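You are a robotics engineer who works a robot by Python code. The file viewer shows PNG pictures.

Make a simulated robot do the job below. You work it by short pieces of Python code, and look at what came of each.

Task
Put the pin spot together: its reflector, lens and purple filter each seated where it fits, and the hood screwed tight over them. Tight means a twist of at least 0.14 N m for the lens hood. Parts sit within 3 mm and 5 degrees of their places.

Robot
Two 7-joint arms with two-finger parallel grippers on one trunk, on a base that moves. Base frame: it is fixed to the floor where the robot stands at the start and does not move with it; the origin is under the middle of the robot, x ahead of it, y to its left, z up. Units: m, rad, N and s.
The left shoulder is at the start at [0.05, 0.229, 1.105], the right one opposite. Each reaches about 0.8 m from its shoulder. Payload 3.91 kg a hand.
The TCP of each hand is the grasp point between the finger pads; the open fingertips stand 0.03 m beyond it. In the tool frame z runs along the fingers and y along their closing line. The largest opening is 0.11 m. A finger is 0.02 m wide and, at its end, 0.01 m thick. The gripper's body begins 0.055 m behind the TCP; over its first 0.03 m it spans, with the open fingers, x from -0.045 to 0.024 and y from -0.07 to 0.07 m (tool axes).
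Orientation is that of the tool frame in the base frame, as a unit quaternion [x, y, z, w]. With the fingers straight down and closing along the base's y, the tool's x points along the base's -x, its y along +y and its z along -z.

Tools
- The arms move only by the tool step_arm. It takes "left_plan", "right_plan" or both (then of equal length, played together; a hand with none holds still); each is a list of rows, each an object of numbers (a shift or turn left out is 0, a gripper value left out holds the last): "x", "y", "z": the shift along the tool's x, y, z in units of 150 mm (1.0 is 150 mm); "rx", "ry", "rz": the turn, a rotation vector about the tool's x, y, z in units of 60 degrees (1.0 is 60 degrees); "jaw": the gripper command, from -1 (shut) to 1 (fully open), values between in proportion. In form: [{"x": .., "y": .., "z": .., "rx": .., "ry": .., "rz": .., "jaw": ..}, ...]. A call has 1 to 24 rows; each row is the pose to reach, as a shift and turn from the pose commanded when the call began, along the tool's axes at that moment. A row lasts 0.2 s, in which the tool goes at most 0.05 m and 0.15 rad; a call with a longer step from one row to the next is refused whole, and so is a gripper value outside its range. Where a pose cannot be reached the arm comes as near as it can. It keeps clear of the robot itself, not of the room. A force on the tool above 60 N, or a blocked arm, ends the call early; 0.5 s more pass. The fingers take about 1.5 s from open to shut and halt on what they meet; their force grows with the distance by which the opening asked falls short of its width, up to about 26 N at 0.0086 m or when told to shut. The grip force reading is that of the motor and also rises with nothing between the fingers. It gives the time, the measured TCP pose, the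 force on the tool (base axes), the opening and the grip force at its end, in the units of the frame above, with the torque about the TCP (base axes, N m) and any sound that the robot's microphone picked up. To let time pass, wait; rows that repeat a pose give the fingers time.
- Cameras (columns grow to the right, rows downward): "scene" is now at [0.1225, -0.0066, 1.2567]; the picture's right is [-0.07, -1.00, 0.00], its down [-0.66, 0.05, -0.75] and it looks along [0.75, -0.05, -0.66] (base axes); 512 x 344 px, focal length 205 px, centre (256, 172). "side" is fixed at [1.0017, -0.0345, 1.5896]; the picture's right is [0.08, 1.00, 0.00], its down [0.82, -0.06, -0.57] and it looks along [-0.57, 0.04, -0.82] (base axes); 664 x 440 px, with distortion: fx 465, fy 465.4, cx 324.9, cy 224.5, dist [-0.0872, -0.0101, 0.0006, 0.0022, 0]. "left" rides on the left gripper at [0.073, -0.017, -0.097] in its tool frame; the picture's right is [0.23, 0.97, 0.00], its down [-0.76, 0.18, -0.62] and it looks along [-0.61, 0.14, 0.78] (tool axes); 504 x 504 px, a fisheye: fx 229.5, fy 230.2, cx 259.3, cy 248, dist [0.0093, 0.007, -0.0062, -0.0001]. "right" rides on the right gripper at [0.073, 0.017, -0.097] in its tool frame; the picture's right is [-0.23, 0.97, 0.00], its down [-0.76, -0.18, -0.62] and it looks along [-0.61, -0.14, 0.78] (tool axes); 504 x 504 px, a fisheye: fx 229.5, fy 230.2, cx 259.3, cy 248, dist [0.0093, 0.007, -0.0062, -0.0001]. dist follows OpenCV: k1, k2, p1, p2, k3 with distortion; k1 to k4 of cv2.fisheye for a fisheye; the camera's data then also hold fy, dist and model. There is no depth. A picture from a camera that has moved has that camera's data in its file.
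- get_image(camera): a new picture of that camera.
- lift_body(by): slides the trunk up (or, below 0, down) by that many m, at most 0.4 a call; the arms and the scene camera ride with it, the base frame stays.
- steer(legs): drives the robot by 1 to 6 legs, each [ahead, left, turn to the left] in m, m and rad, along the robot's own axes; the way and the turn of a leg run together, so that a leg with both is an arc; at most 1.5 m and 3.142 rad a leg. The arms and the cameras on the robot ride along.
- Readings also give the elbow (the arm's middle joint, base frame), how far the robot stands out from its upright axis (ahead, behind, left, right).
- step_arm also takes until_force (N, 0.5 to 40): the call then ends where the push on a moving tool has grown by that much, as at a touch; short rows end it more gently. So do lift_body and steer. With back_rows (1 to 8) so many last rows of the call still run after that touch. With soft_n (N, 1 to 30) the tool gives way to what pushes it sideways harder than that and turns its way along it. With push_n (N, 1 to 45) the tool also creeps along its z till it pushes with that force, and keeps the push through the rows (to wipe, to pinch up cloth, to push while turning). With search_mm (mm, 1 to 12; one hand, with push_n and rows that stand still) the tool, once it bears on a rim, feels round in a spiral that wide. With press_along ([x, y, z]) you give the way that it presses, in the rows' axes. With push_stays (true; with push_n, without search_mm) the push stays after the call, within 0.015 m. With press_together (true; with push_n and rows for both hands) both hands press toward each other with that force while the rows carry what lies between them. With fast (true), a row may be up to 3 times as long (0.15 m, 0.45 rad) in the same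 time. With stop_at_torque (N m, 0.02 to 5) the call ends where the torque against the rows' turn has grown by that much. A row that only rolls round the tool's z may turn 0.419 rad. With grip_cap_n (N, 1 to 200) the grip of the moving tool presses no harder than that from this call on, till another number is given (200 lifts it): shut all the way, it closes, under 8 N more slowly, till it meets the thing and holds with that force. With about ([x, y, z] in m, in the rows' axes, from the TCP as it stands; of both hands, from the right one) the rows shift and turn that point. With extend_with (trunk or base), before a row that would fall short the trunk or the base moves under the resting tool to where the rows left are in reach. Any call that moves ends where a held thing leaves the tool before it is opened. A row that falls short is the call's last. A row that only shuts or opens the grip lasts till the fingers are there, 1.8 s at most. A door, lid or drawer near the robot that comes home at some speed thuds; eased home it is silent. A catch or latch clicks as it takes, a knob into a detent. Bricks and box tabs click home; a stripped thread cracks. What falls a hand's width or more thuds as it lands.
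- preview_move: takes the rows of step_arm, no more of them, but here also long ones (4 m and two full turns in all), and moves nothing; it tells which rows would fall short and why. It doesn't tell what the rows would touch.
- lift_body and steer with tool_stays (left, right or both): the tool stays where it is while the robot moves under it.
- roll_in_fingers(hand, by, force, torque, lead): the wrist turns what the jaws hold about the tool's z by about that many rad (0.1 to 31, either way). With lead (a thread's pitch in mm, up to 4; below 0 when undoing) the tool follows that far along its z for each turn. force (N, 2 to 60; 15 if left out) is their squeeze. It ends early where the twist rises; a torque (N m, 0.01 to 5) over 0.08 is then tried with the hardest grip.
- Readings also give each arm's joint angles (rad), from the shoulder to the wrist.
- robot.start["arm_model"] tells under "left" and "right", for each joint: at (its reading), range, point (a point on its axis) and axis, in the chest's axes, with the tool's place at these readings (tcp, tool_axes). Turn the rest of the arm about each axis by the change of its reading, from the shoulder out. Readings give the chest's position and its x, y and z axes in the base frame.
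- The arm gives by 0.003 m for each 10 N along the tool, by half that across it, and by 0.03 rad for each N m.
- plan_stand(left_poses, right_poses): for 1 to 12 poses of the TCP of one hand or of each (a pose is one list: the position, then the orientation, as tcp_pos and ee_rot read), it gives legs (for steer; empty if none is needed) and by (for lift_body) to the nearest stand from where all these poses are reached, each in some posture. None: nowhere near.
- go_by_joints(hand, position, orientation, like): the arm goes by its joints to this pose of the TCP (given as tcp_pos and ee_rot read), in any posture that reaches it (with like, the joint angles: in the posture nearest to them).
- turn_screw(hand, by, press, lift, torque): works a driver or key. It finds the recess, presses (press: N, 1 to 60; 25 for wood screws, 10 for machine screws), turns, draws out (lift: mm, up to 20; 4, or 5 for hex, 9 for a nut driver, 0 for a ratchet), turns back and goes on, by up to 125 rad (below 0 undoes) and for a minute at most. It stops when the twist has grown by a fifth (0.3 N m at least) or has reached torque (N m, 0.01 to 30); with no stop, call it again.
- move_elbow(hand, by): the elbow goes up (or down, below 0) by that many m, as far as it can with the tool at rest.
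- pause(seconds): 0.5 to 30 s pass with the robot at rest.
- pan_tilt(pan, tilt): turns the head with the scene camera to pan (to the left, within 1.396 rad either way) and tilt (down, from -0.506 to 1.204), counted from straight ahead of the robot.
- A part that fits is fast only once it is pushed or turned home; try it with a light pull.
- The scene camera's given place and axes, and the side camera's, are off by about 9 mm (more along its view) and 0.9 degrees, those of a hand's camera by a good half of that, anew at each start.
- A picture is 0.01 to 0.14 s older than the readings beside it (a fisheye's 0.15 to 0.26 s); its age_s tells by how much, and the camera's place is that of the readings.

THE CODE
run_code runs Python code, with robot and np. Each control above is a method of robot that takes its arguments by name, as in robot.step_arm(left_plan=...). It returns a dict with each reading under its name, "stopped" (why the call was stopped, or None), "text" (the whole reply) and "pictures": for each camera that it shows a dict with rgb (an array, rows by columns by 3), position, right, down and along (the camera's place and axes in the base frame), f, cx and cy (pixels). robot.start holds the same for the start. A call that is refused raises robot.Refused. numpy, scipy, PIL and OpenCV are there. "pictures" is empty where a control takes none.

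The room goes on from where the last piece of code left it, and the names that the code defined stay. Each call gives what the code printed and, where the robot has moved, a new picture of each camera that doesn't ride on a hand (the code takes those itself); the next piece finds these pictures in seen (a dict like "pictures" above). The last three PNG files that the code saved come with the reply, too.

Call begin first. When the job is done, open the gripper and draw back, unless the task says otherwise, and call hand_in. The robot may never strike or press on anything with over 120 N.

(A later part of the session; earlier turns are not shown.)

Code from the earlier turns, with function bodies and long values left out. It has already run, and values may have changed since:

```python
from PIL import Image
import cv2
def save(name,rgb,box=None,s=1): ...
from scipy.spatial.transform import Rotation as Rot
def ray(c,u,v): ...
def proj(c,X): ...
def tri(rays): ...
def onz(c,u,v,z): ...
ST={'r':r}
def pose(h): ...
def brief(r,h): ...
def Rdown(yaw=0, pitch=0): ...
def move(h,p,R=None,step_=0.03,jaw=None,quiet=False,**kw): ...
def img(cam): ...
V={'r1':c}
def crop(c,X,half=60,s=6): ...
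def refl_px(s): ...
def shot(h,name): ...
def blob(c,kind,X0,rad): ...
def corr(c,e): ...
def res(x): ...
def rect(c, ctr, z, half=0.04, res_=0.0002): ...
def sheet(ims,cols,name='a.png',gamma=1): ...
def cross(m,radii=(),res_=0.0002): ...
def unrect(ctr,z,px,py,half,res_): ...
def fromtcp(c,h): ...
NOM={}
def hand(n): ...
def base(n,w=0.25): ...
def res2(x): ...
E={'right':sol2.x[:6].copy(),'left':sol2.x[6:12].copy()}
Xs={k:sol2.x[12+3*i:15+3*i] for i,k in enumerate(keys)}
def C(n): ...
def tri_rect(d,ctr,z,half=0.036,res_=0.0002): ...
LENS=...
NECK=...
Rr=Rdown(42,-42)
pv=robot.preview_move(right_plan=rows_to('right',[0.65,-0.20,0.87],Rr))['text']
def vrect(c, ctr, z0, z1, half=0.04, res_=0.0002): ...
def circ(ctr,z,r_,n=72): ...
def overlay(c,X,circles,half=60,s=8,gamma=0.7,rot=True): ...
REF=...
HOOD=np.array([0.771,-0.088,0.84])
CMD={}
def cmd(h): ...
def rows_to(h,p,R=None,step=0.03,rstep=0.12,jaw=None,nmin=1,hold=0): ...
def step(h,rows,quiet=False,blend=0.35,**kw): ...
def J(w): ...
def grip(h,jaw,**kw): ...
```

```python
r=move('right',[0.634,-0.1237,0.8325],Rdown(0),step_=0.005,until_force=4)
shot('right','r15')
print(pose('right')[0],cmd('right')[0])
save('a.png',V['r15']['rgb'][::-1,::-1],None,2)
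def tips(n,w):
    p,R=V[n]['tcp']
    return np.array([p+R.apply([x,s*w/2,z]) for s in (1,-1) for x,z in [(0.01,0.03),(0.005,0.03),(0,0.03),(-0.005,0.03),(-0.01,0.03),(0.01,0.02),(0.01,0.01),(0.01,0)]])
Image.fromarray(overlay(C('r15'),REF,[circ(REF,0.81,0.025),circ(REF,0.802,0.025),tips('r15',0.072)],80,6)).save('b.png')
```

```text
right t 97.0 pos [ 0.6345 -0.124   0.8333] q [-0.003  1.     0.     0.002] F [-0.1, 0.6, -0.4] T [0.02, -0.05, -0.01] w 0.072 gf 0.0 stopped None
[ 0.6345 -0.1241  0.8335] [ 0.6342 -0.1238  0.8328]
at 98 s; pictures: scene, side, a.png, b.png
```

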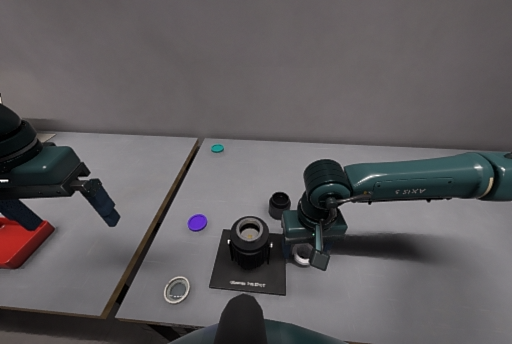

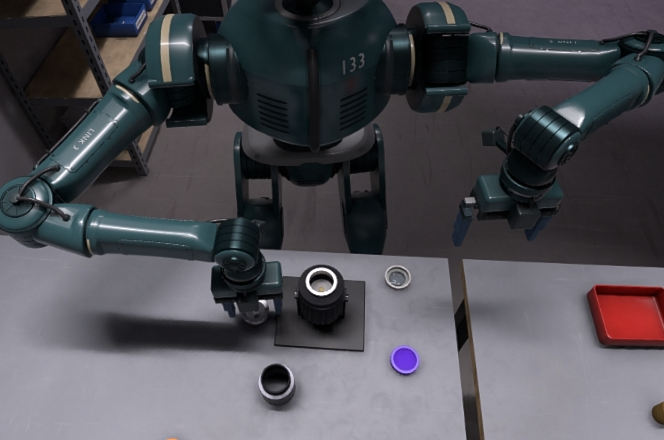

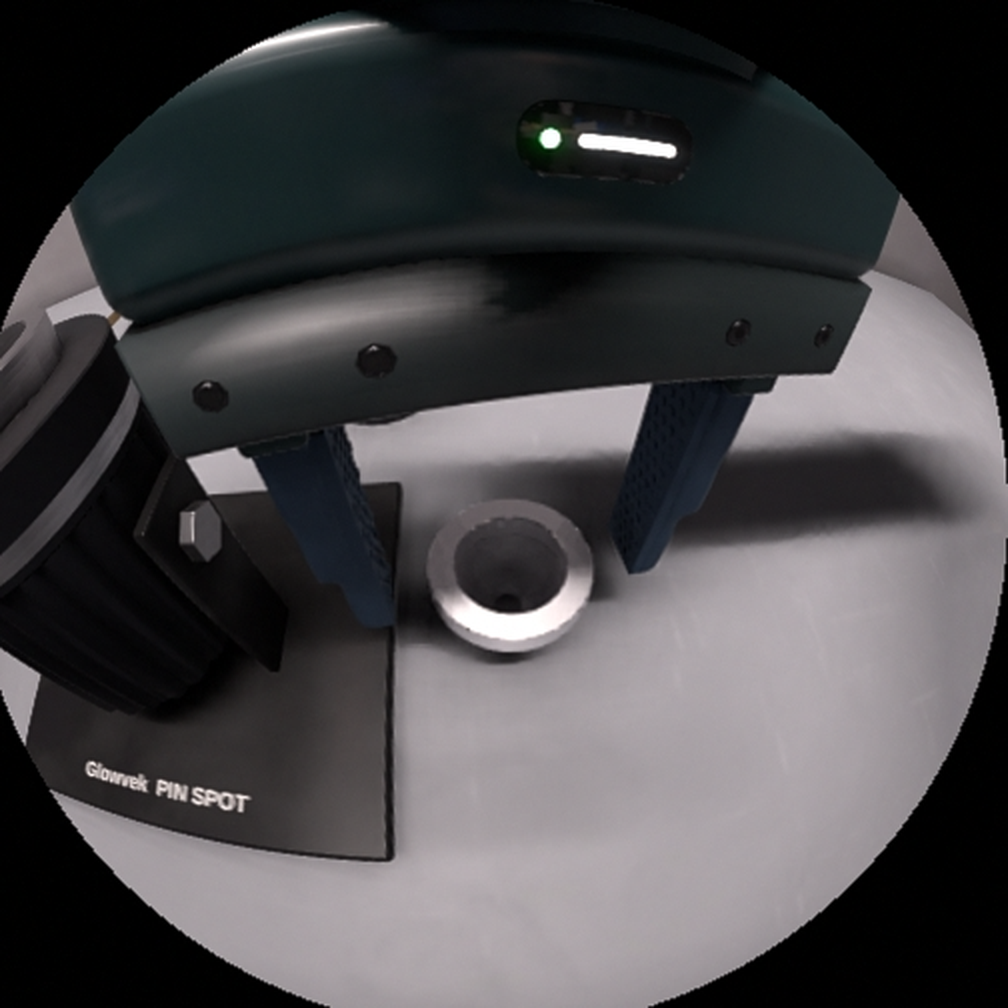

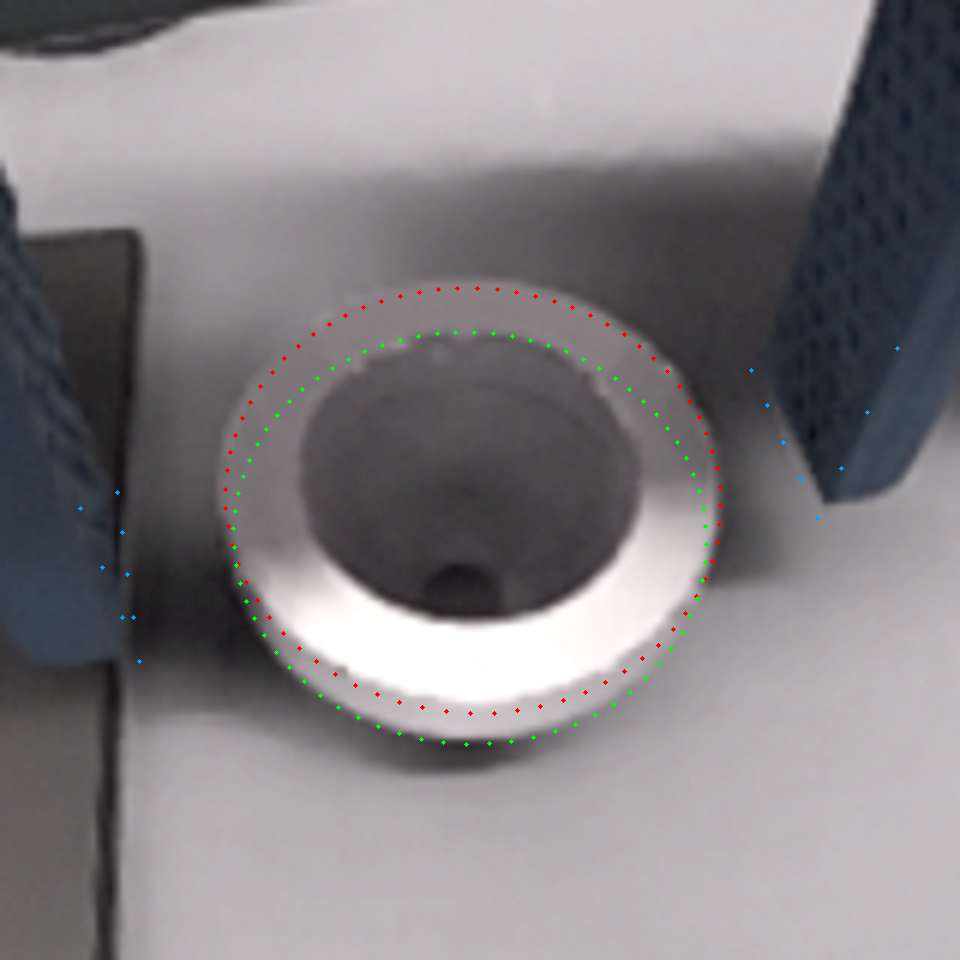

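```python
r=grip('right',-1,grip_cap_n=10)
shot('right','r16')
r=move('right',[0.634,-0.126,0.86],Rdown(0),step_=0.008)
r=move('right',[0.634,-0.126,0.99],Rdown(0),step_=0.025)
shot('right','r17')
def held(n,zt):
    p,R=V[n]['tcp'];return p+R.apply([0,0,zt])
def rect_tool(n,zt,half=0.036,res_=0.0001):
    # top view in the tool frame (up = -x tool, right = -y tool) using only the mount calibration
    h=hand(n);t,M=NOM[h];c=dict(V[n]);R0=Rot.from_quat([0,1,0,0])
    c['position']=R0.apply(t);c['right'],c['down'],c['along']=(R0*M).as_matrix().T
    return rect(corr(c,E[h]),[0,0],-zt,half,res_)
sheet([cross(rect_tool(n,0.0235),(0.017,0.025),0.0001) for n in ['r16','r17']],2,'a.png')
save('b.png',V['r17']['rgb'][::-1,::-1],None,2)
```

```text
right t 99.3 pos [ 0.6347 -0.1244  0.8324] q [ 0.001  1.     0.001 -0.002] F [-0.4, -0.1, 0.4] T [0.01, 0.0, -0.01] w 0.0494 gf 9.5 stopped None
right t 100.9 pos [ 0.6338 -0.1273  0.8592] q [ 0.001  1.     0.001 -0.002] F [0.1, 0.4, -0.7] T [0.01, 0.02, -0.02] w 0.0494 gf 9.0 stopped None
right t 102.6 pos [ 0.6337 -0.1246  0.9908] q [ 0.001  1.     0.001 -0.002] F [1.0, -0.6, -1.0] T [0.0, 0.02, 0.01] w 0.0494 gf 8.8 stopped None
at 103 s; pictures: scene, side, a.png, b.png
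```

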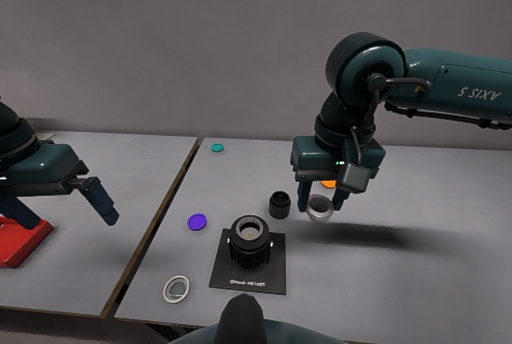

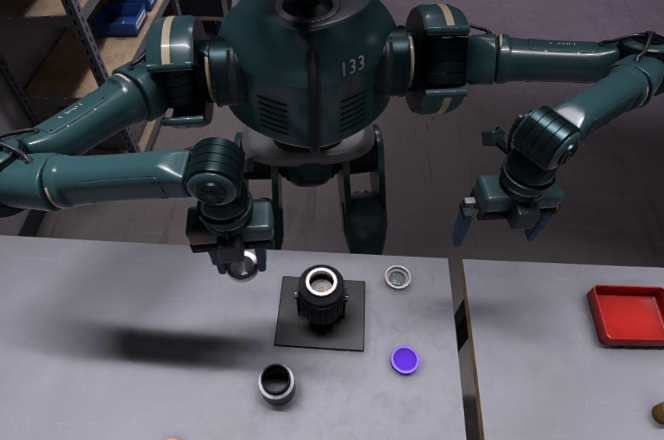

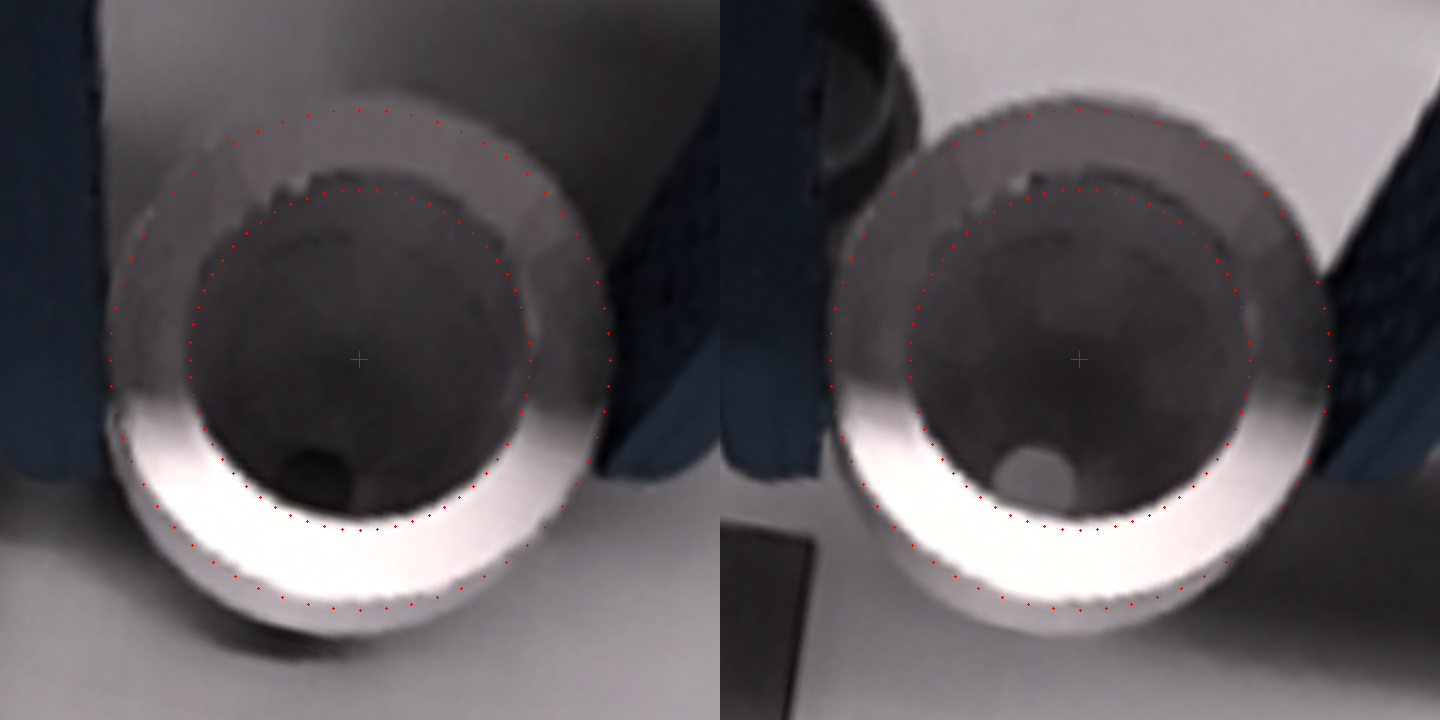

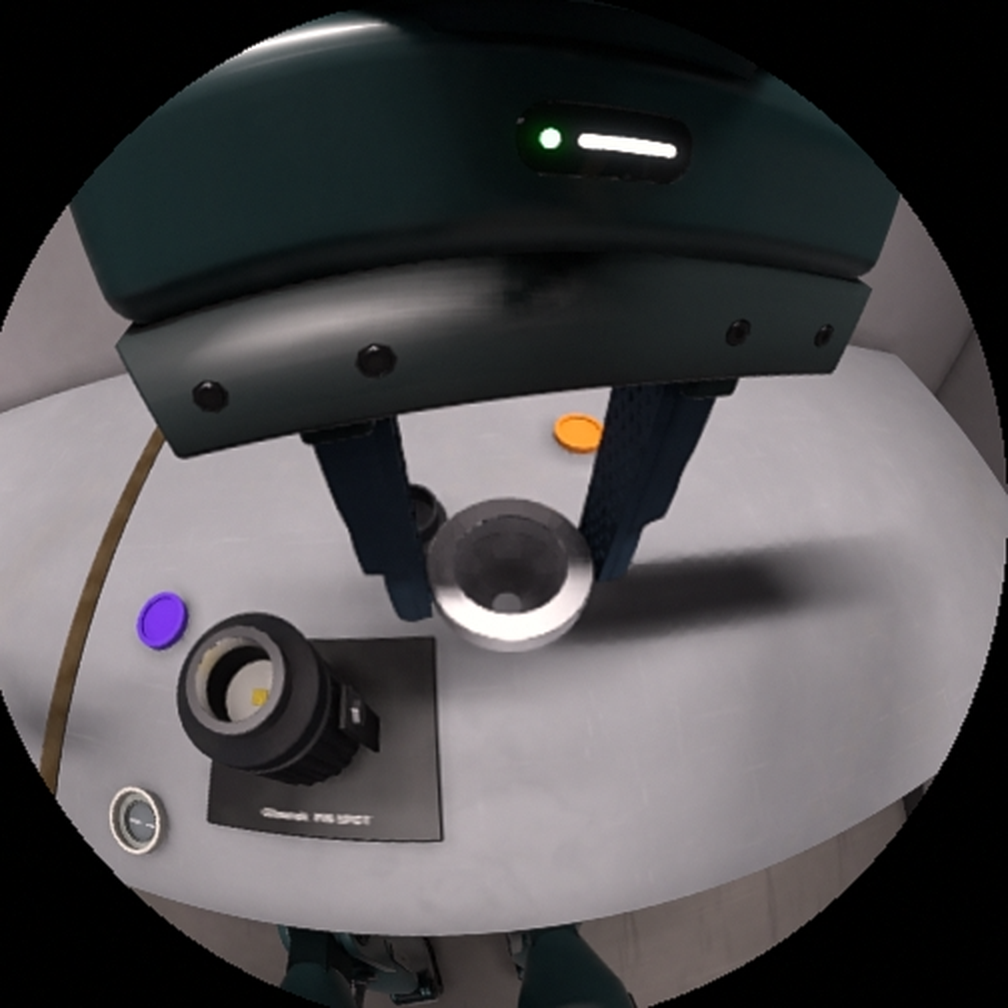

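```python
off=np.array([0.0007,0,0])
tgt=NECK-off
r=move('right',[tgt[0],tgt[1],0.99],Rdown(0),step_=0.025)
r=move('right',[tgt[0],tgt[1],0.975],Rdown(0),step_=0.008)
shot('right','r18')
print(pose('right')[0],cmd('right')[0],tgt)
sheet([cross(rect(C('r18'),NECK,NECK[2],0.045,0.000125),(0.0195,0.025),0.000125),cross(rect(C('r18'),NECK,0.8965,0.045,0.000125),(0.039,),0.000125)],2,'a.png',0.7)
save('b.png',V['r18']['rgb'][::-1,::-1],None,2)
```

```text
right t 104.5 pos [ 0.6375 -0.0043  0.9871] q [ 0.002  1.     0.001 -0.002] F [-0.1, -0.4, -0.4] T [0.0, -0.03, 0.0] w 0.0494 gf 9.5 stopped None
right t 105.4 pos [ 0.6374 -0.0041  0.9757] q [ 0.001  1.     0.001 -0.002] F [0.6, -0.1, 0.0] T [-0.03, 0.02, -0.01] w 0.0494 gf 9.0 stopped None
[ 0.6374 -0.0041  0.9754] [ 0.6375 -0.0044  0.9752] [ 0.6376 -0.0045  0.9064]
at 106 s; pictures: scene, side, a.png, b.png
```

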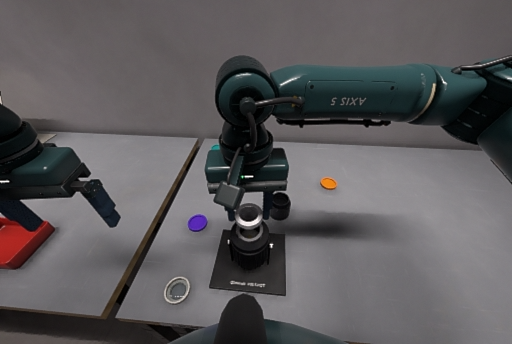

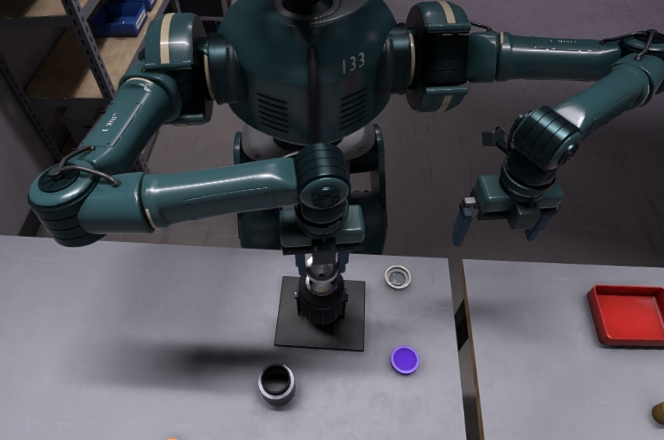

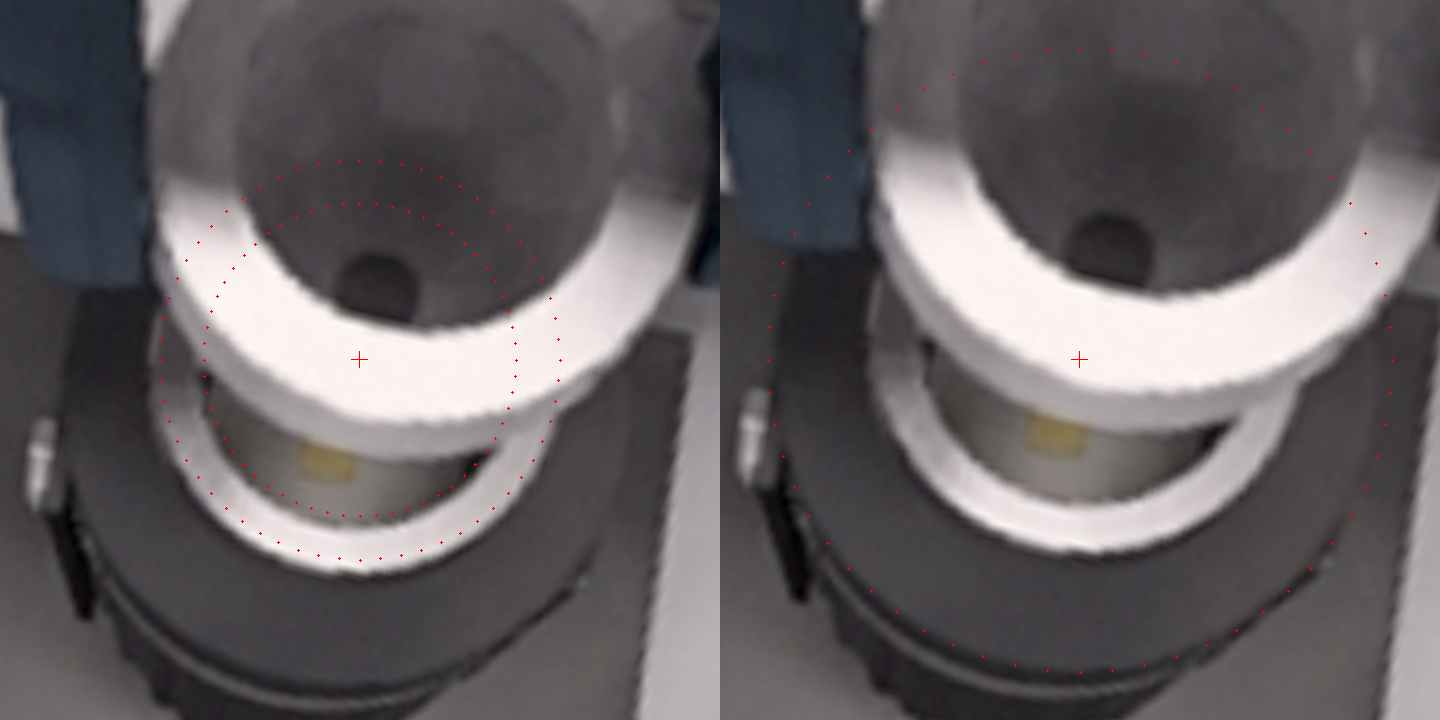

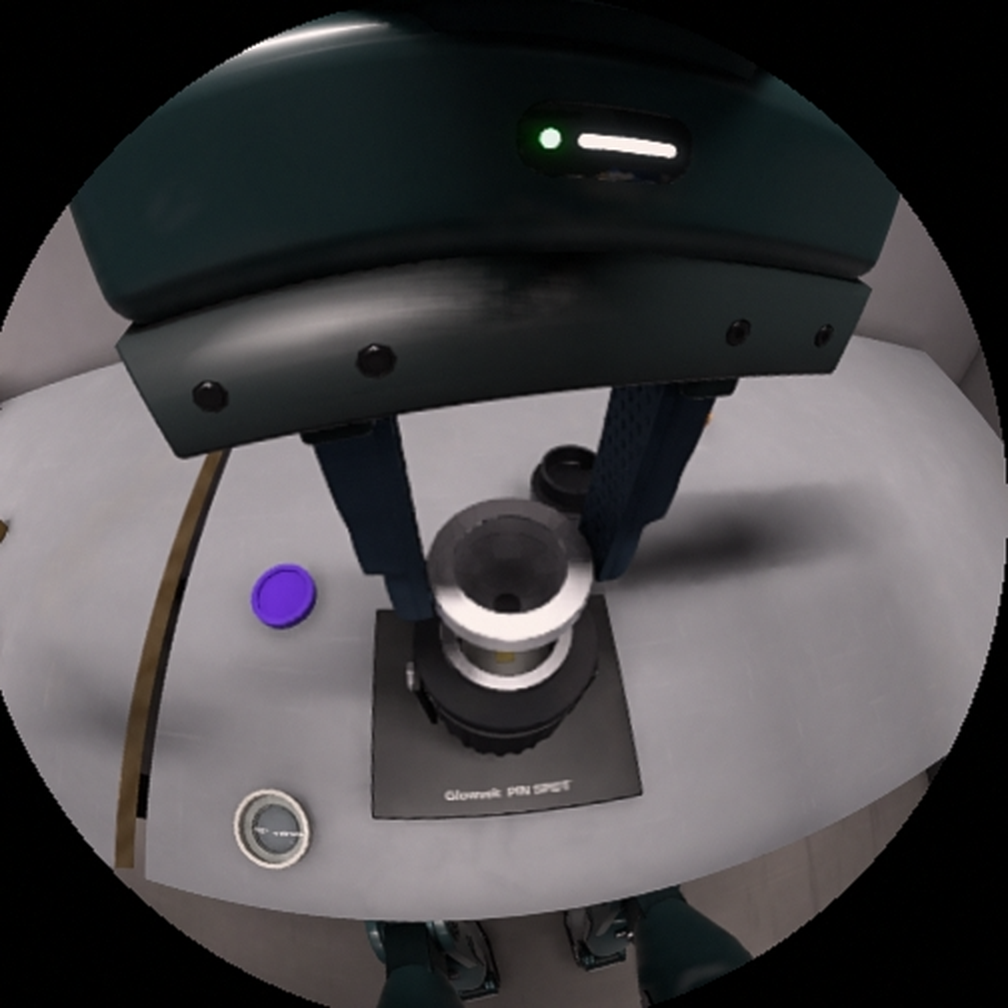

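```python
tgt=NECK-off+[-0.0008,0.0006,0]
r=move('right',[tgt[0],tgt[1],0.955],Rdown(0),step_=0.004,until_force=3)
r=move('right',[tgt[0],tgt[1],0.933],Rdown(0),step_=0.0012,until_force=2.5)
shot('right','r19');brief(ST['r'],'right');print(ST['r']['right_mean force'])
p=pose('right')[0]
sheet([cross(rect_tool('r19',0.0224,0.045,0.000125),(0.017,0.025),0.000125),cross(rect(C('r19'),NECK,0.8965,0.045,0.000125),(0.039,),0.000125)],2,'a.png',0.7)
save('b.png',V['r19']['rgb'][::-1,::-1],None,2)
```

```text
right t 107.6 pos [ 0.6358 -0.0054  0.9542] q [ 0.001  1.    -0.001  0.003] F [0.0, -0.1, -0.2] T [-0.02, 0.0, -0.05] w 0.0494 gf 8.9 stopped None
right t 111.6 pos [ 0.6357 -0.005   0.9375] q [ 0.001  1.    -0.001  0.003] F [0.5, 0.2, -0.1] T [-0.01, -0.02, 0.01] w 0.0494 gf 8.8 stopped stopped in row 18 (right hand): the force on the tool changed by as much as was asked; the commanded pose now lies on the row's line, as far along as the tool got
right t 112.1 pos [ 0.6357 -0.005   0.9375] q [ 0.001  1.    -0.001  0.003] F [0.3, 0.2, -0.4] T [0.02, -0.03, 0.01] w 0.0494 gf 9.3 stopped None
[0.09, 0.06, 0.25]
at 112 s; pictures: scene, side, a.png, b.png
```

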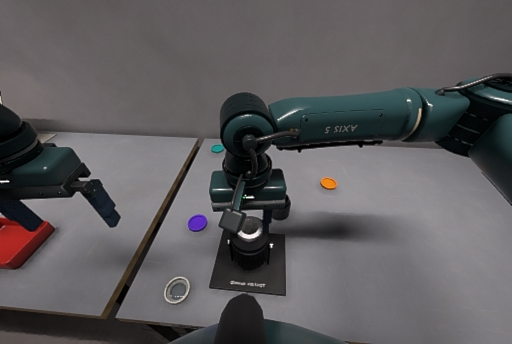

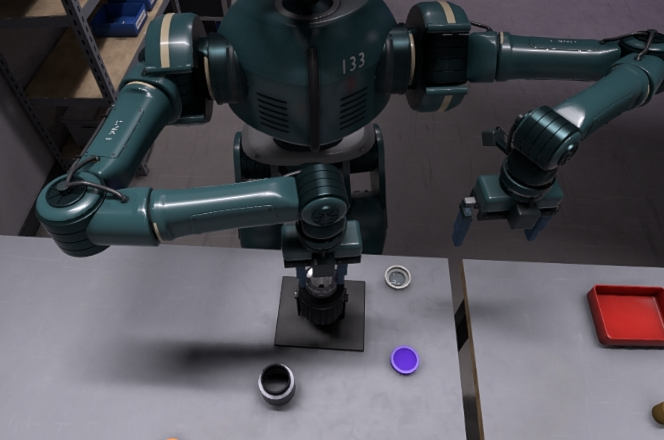

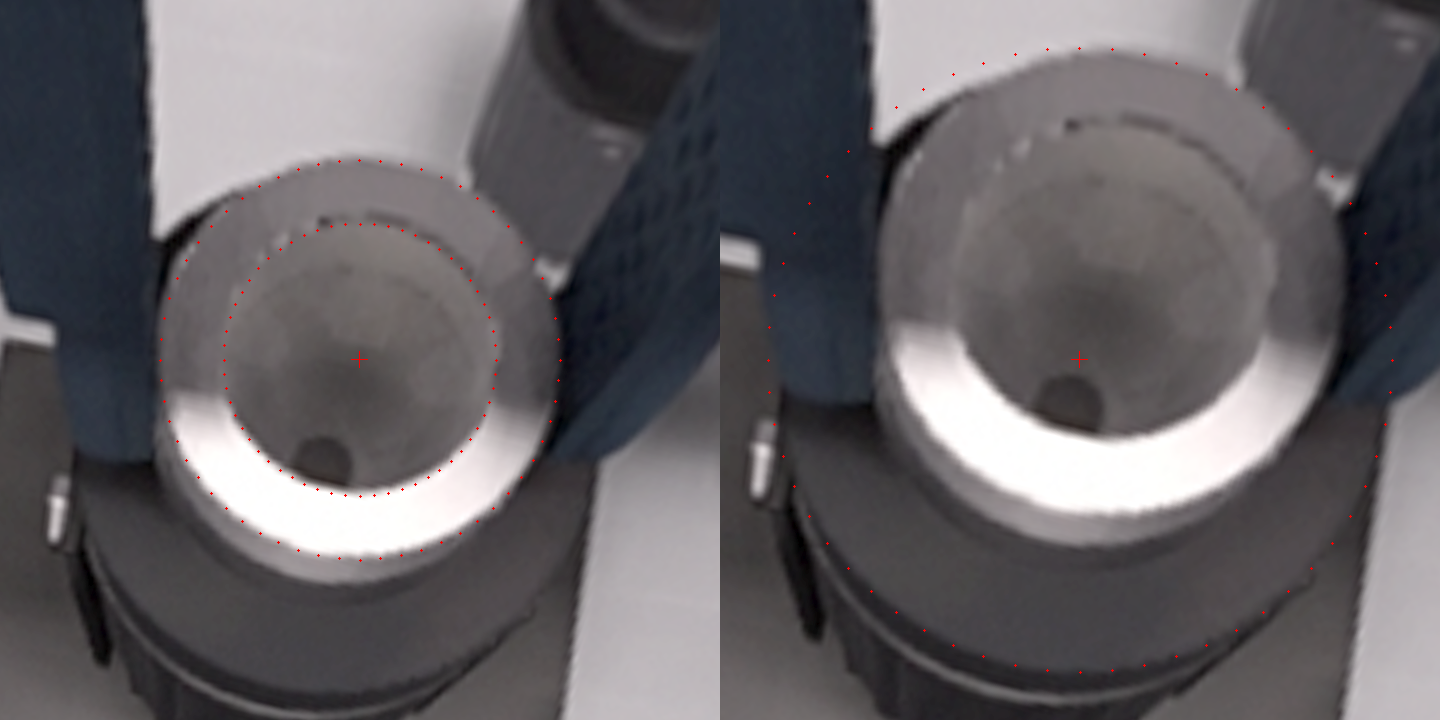

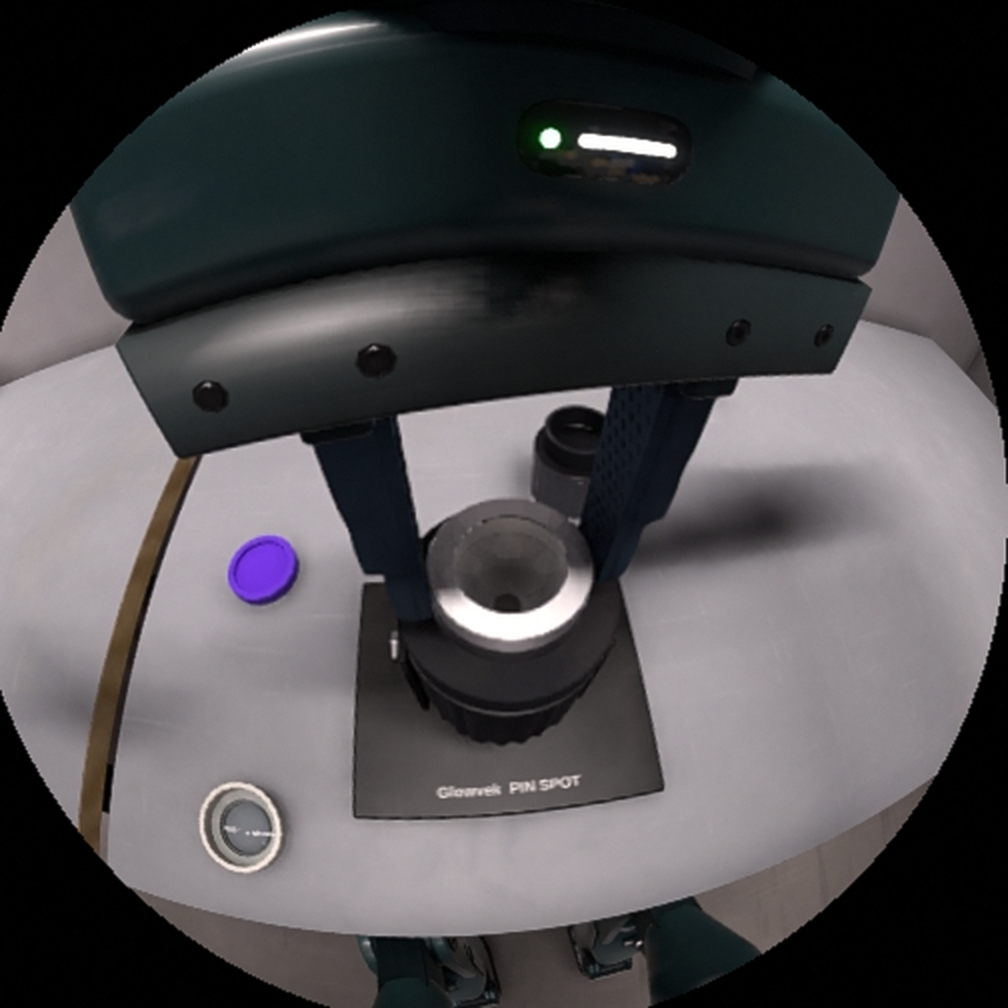

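```python
p=cmd('right')[0]
r=move('right',p-[0,0,0.003],None,step_=0.0006,until_force=4)
r=step('right',[{'jaw':J(0.054)},{'jaw':J(0.058)},{'jaw':J(0.064)},{'jaw':J(0.07)},{'jaw':J(0.07)}])
p=cmd('right')[0]
r=move('right',[p[0],p[1],0.975],Rdown(0),step_=0.008)
shot('right','r20')
r=move('right',[0.64,-0.14,0.97],Rdown(0),step_=0.03)
shot('right','r21')
r=move('right',[0.67,-0.13,0.955],Rdown(42,-38),step_=0.03,jaw=1)
shot('right','r22')
sheet([cross(rect(C(n),NECK,0.9144,0.036,0.0001),(0.017,0.025),0.0001) for n in ['r20','r21']],2,'a.png',0.7)
save('b.png',V['r22']['rgb'][::-1,::-1],None,2)
Image.fromarray(overlay(C('r22'),NECK,[circ(NECK,0.9144,0.025),circ(NECK,0.9064,0.025)],60,8)).save('c.png')
```

```text
right t 113.8 pos [ 0.6362 -0.005   0.9371] q [ 0.001  1.    -0.001  0.003] F [-1.0, -0.1, -0.3] T [0.03, 0.0, 0.01] w 0.0493 gf 8.6 stopped stopped in row 6 (right hand): the force on the tool changed by as much as was asked; the commanded pose now lies on the row's line, as far along as the tool got
right t 115.6 pos [ 0.6362 -0.005   0.9371] q [-0.003  1.     0.     0.002] F [0.5, -0.5, -0.7] T [-0.01, -0.01, -0.01] w 0.0705 gf 0.1 stopped None
right t 117.0 pos [ 0.6387 -0.004   0.9742] q [-0.003  1.     0.    -0.002] F [-0.7, -0.5, -0.3] T [0.02, -0.01, 0.0] w 0.0705 gf 0.0 stopped None
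right t 119.0 pos [ 0.6415 -0.1415  0.9689] q [-0.003  1.     0.001 -0.002] F [0.4, -0.6, 0.7] T [0.02, 0.02, 0.0] w 0.0705 gf 0.0 stopped None
right t 121.6 pos [ 0.6704 -0.1298  0.9545] q [-0.342  0.882  0.115  0.304] F [-0.3, -0.8, 0.0] T [0.01, 0.04, 0.01] w 0.11 gf 0.1 stopped None
at 122 s; pictures: scene, side, a.png, b.png, c.png
```

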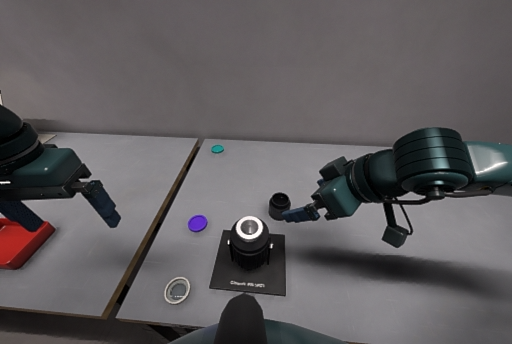

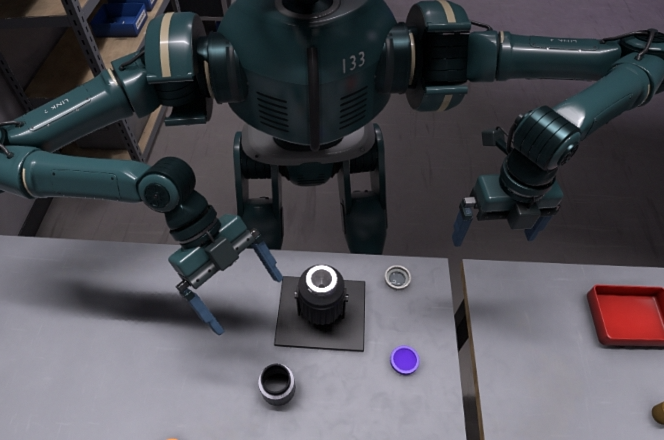

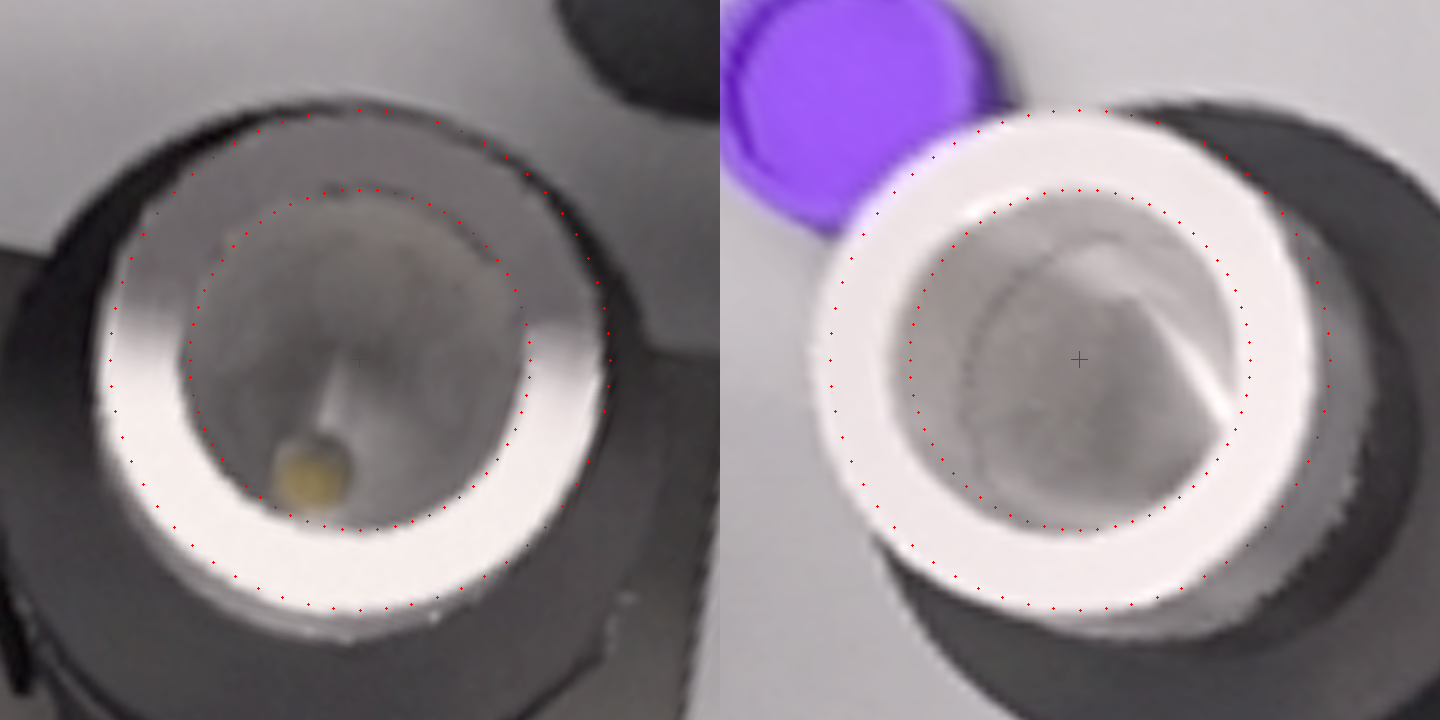

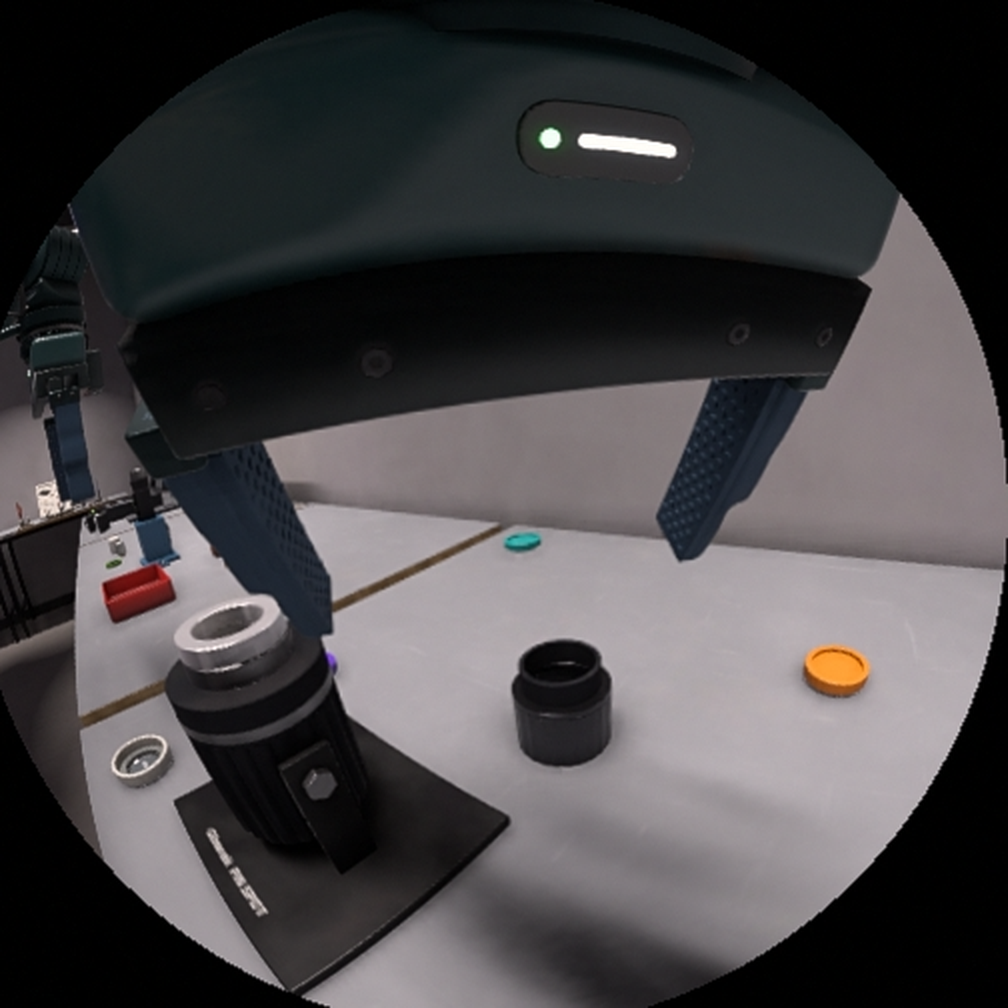

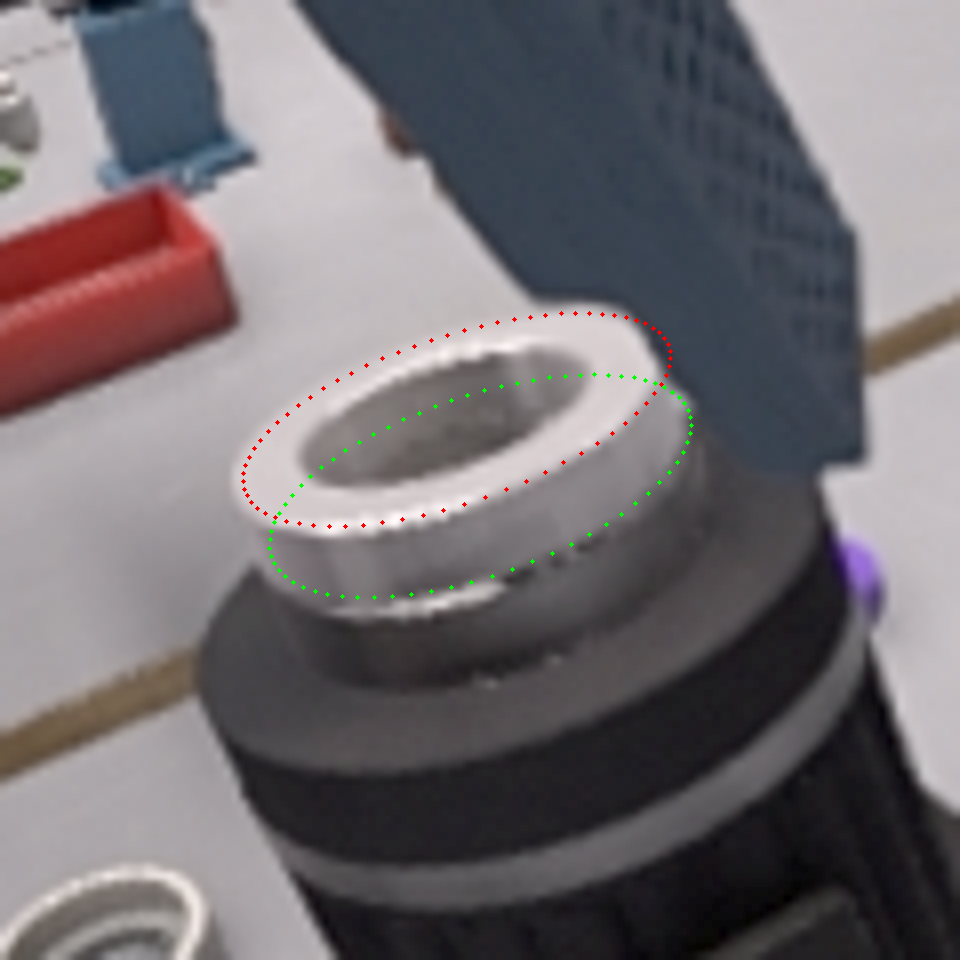

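```python
r=move('right',[0.66,-0.19,0.94],Rdown(42,-40))
sheet([overlay(C('l5'),LENS-[0,0,0.005],[circ(LENS,LENS[2],0.025),circ(LENS,0.783,0.025),circ(LENS,0.78,0.017)],45,8),overlay(C('l4'),Xs['purple'],[circ(Xs['purple'],0.792,0.025),circ(Xs['purple'],0.783,0.025),circ(Xs['purple'],0.78,0.021)],45,8)],2,'a.png')
r=move('left',[LENS[0],LENS[1],0.93],Rdown(0),jaw=J(0.072))
r=move('left',[LENS[0],LENS[1],0.85],Rdown(0),step_=0.015)
shot('left','l12')
save('b.png',V['l12']['rgb'][::-1,::-1],None,2)
sheet([cross(rect(C('l12'),LENS,LENS[2],0.036,0.0001),(0.022,0.025),0.0001)],1,'c.png')
```

```text
right t 123.1 pos [ 0.6611 -0.1885  0.9393] q [-0.335  0.879  0.121  0.318] F [-0.6, 0.3, 0.1] T [0.01, 0.0, -0.01] w 0.11 gf 0.1 stopped None
left t 124.6 pos [0.5817 0.145  0.9328] q [-0.002  1.     0.     0.   ] F [0.2, -0.5, 0.3] T [-0.01, -0.02, -0.02] w 0.0719 gf 0.0 stopped None
left t 126.1 pos [0.5793 0.1468 0.8488] q [ 0.003  1.    -0.001  0.   ] F [-0.8, -0.5, -0.4] T [0.02, 0.02, -0.01] w 0.0719 gf 0.0 stopped None
at 127 s; pictures: scene, side, a.png, b.png, c.png
```

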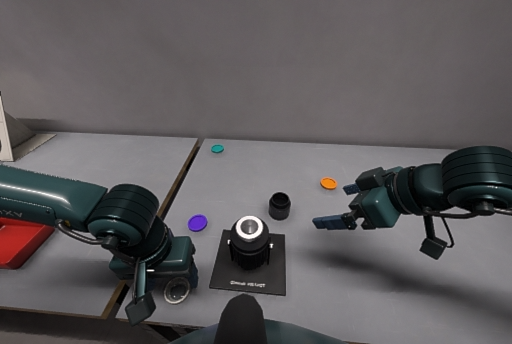

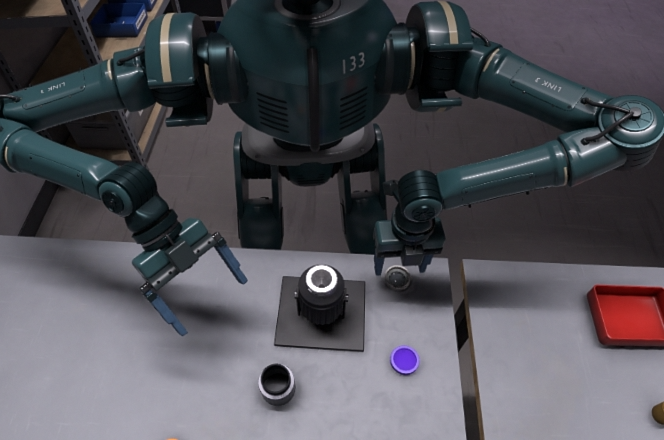

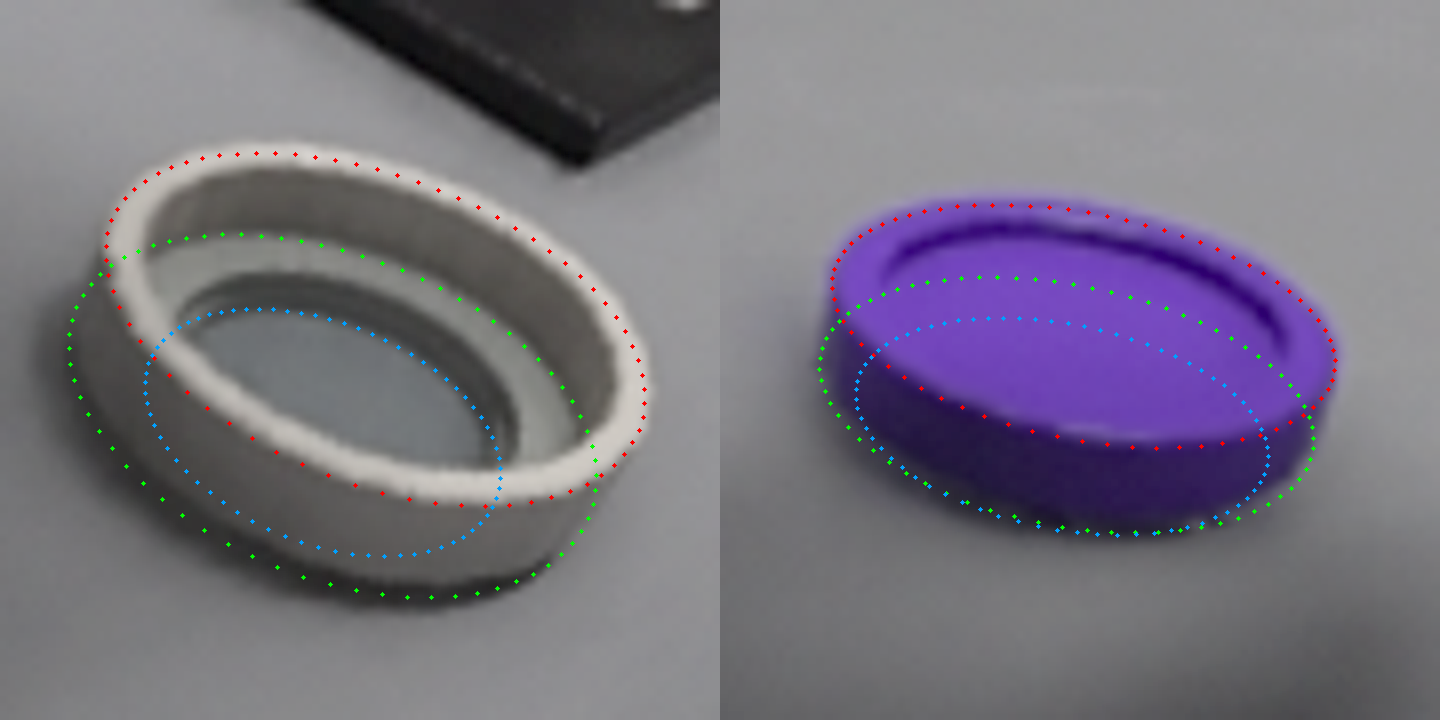

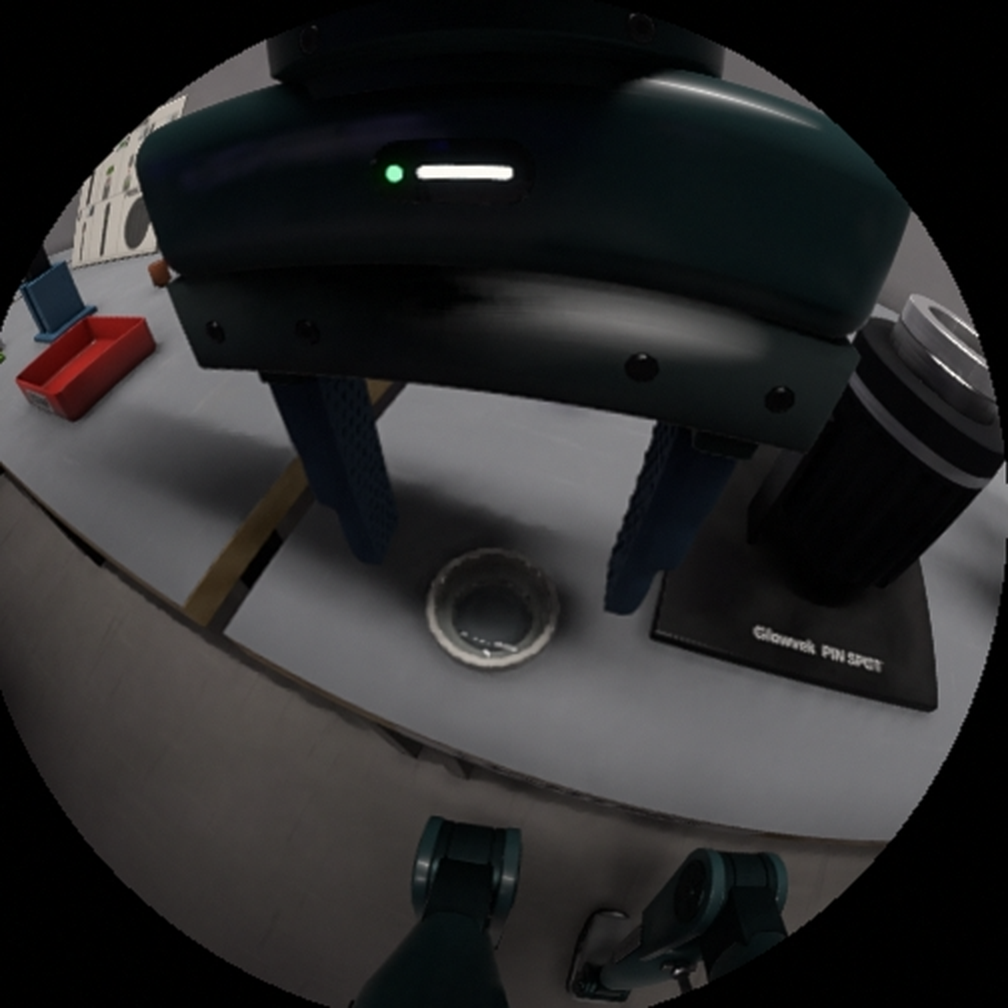

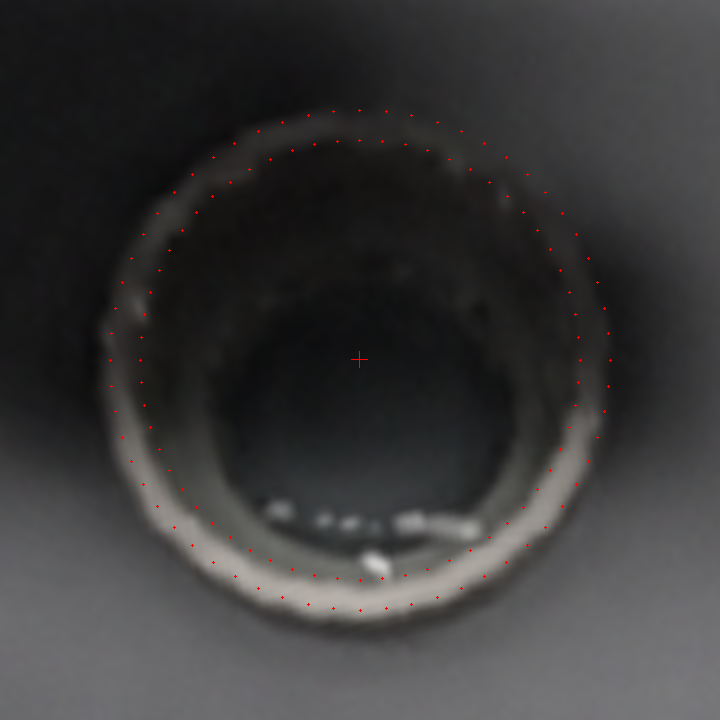

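```python
r=move('left',[0.5794,0.1478,0.8158],Rdown(0),step_=0.004,until_force=3)
shot('left','l13');print(pose('left')[0],cmd('left')[0])
Image.fromarray(overlay(C('l13'),LENS,[circ(LENS,0.793,0.025),circ(LENS,0.785,0.025),tips('l13',0.072)],80,6)).save('a.png')
```

```text
left t 128.8 pos [0.5804 0.1471 0.8159] q [ 0.003  1.    -0.001  0.   ] F [-0.3, 0.7, -0.2] T [0.01, 0.0, 0.01] w 0.0719 gf 0.0 stopped None
[0.5803 0.1471 0.8159] [0.5797 0.1476 0.8158]
at 129 s; pictures: scene, side, a.png
```

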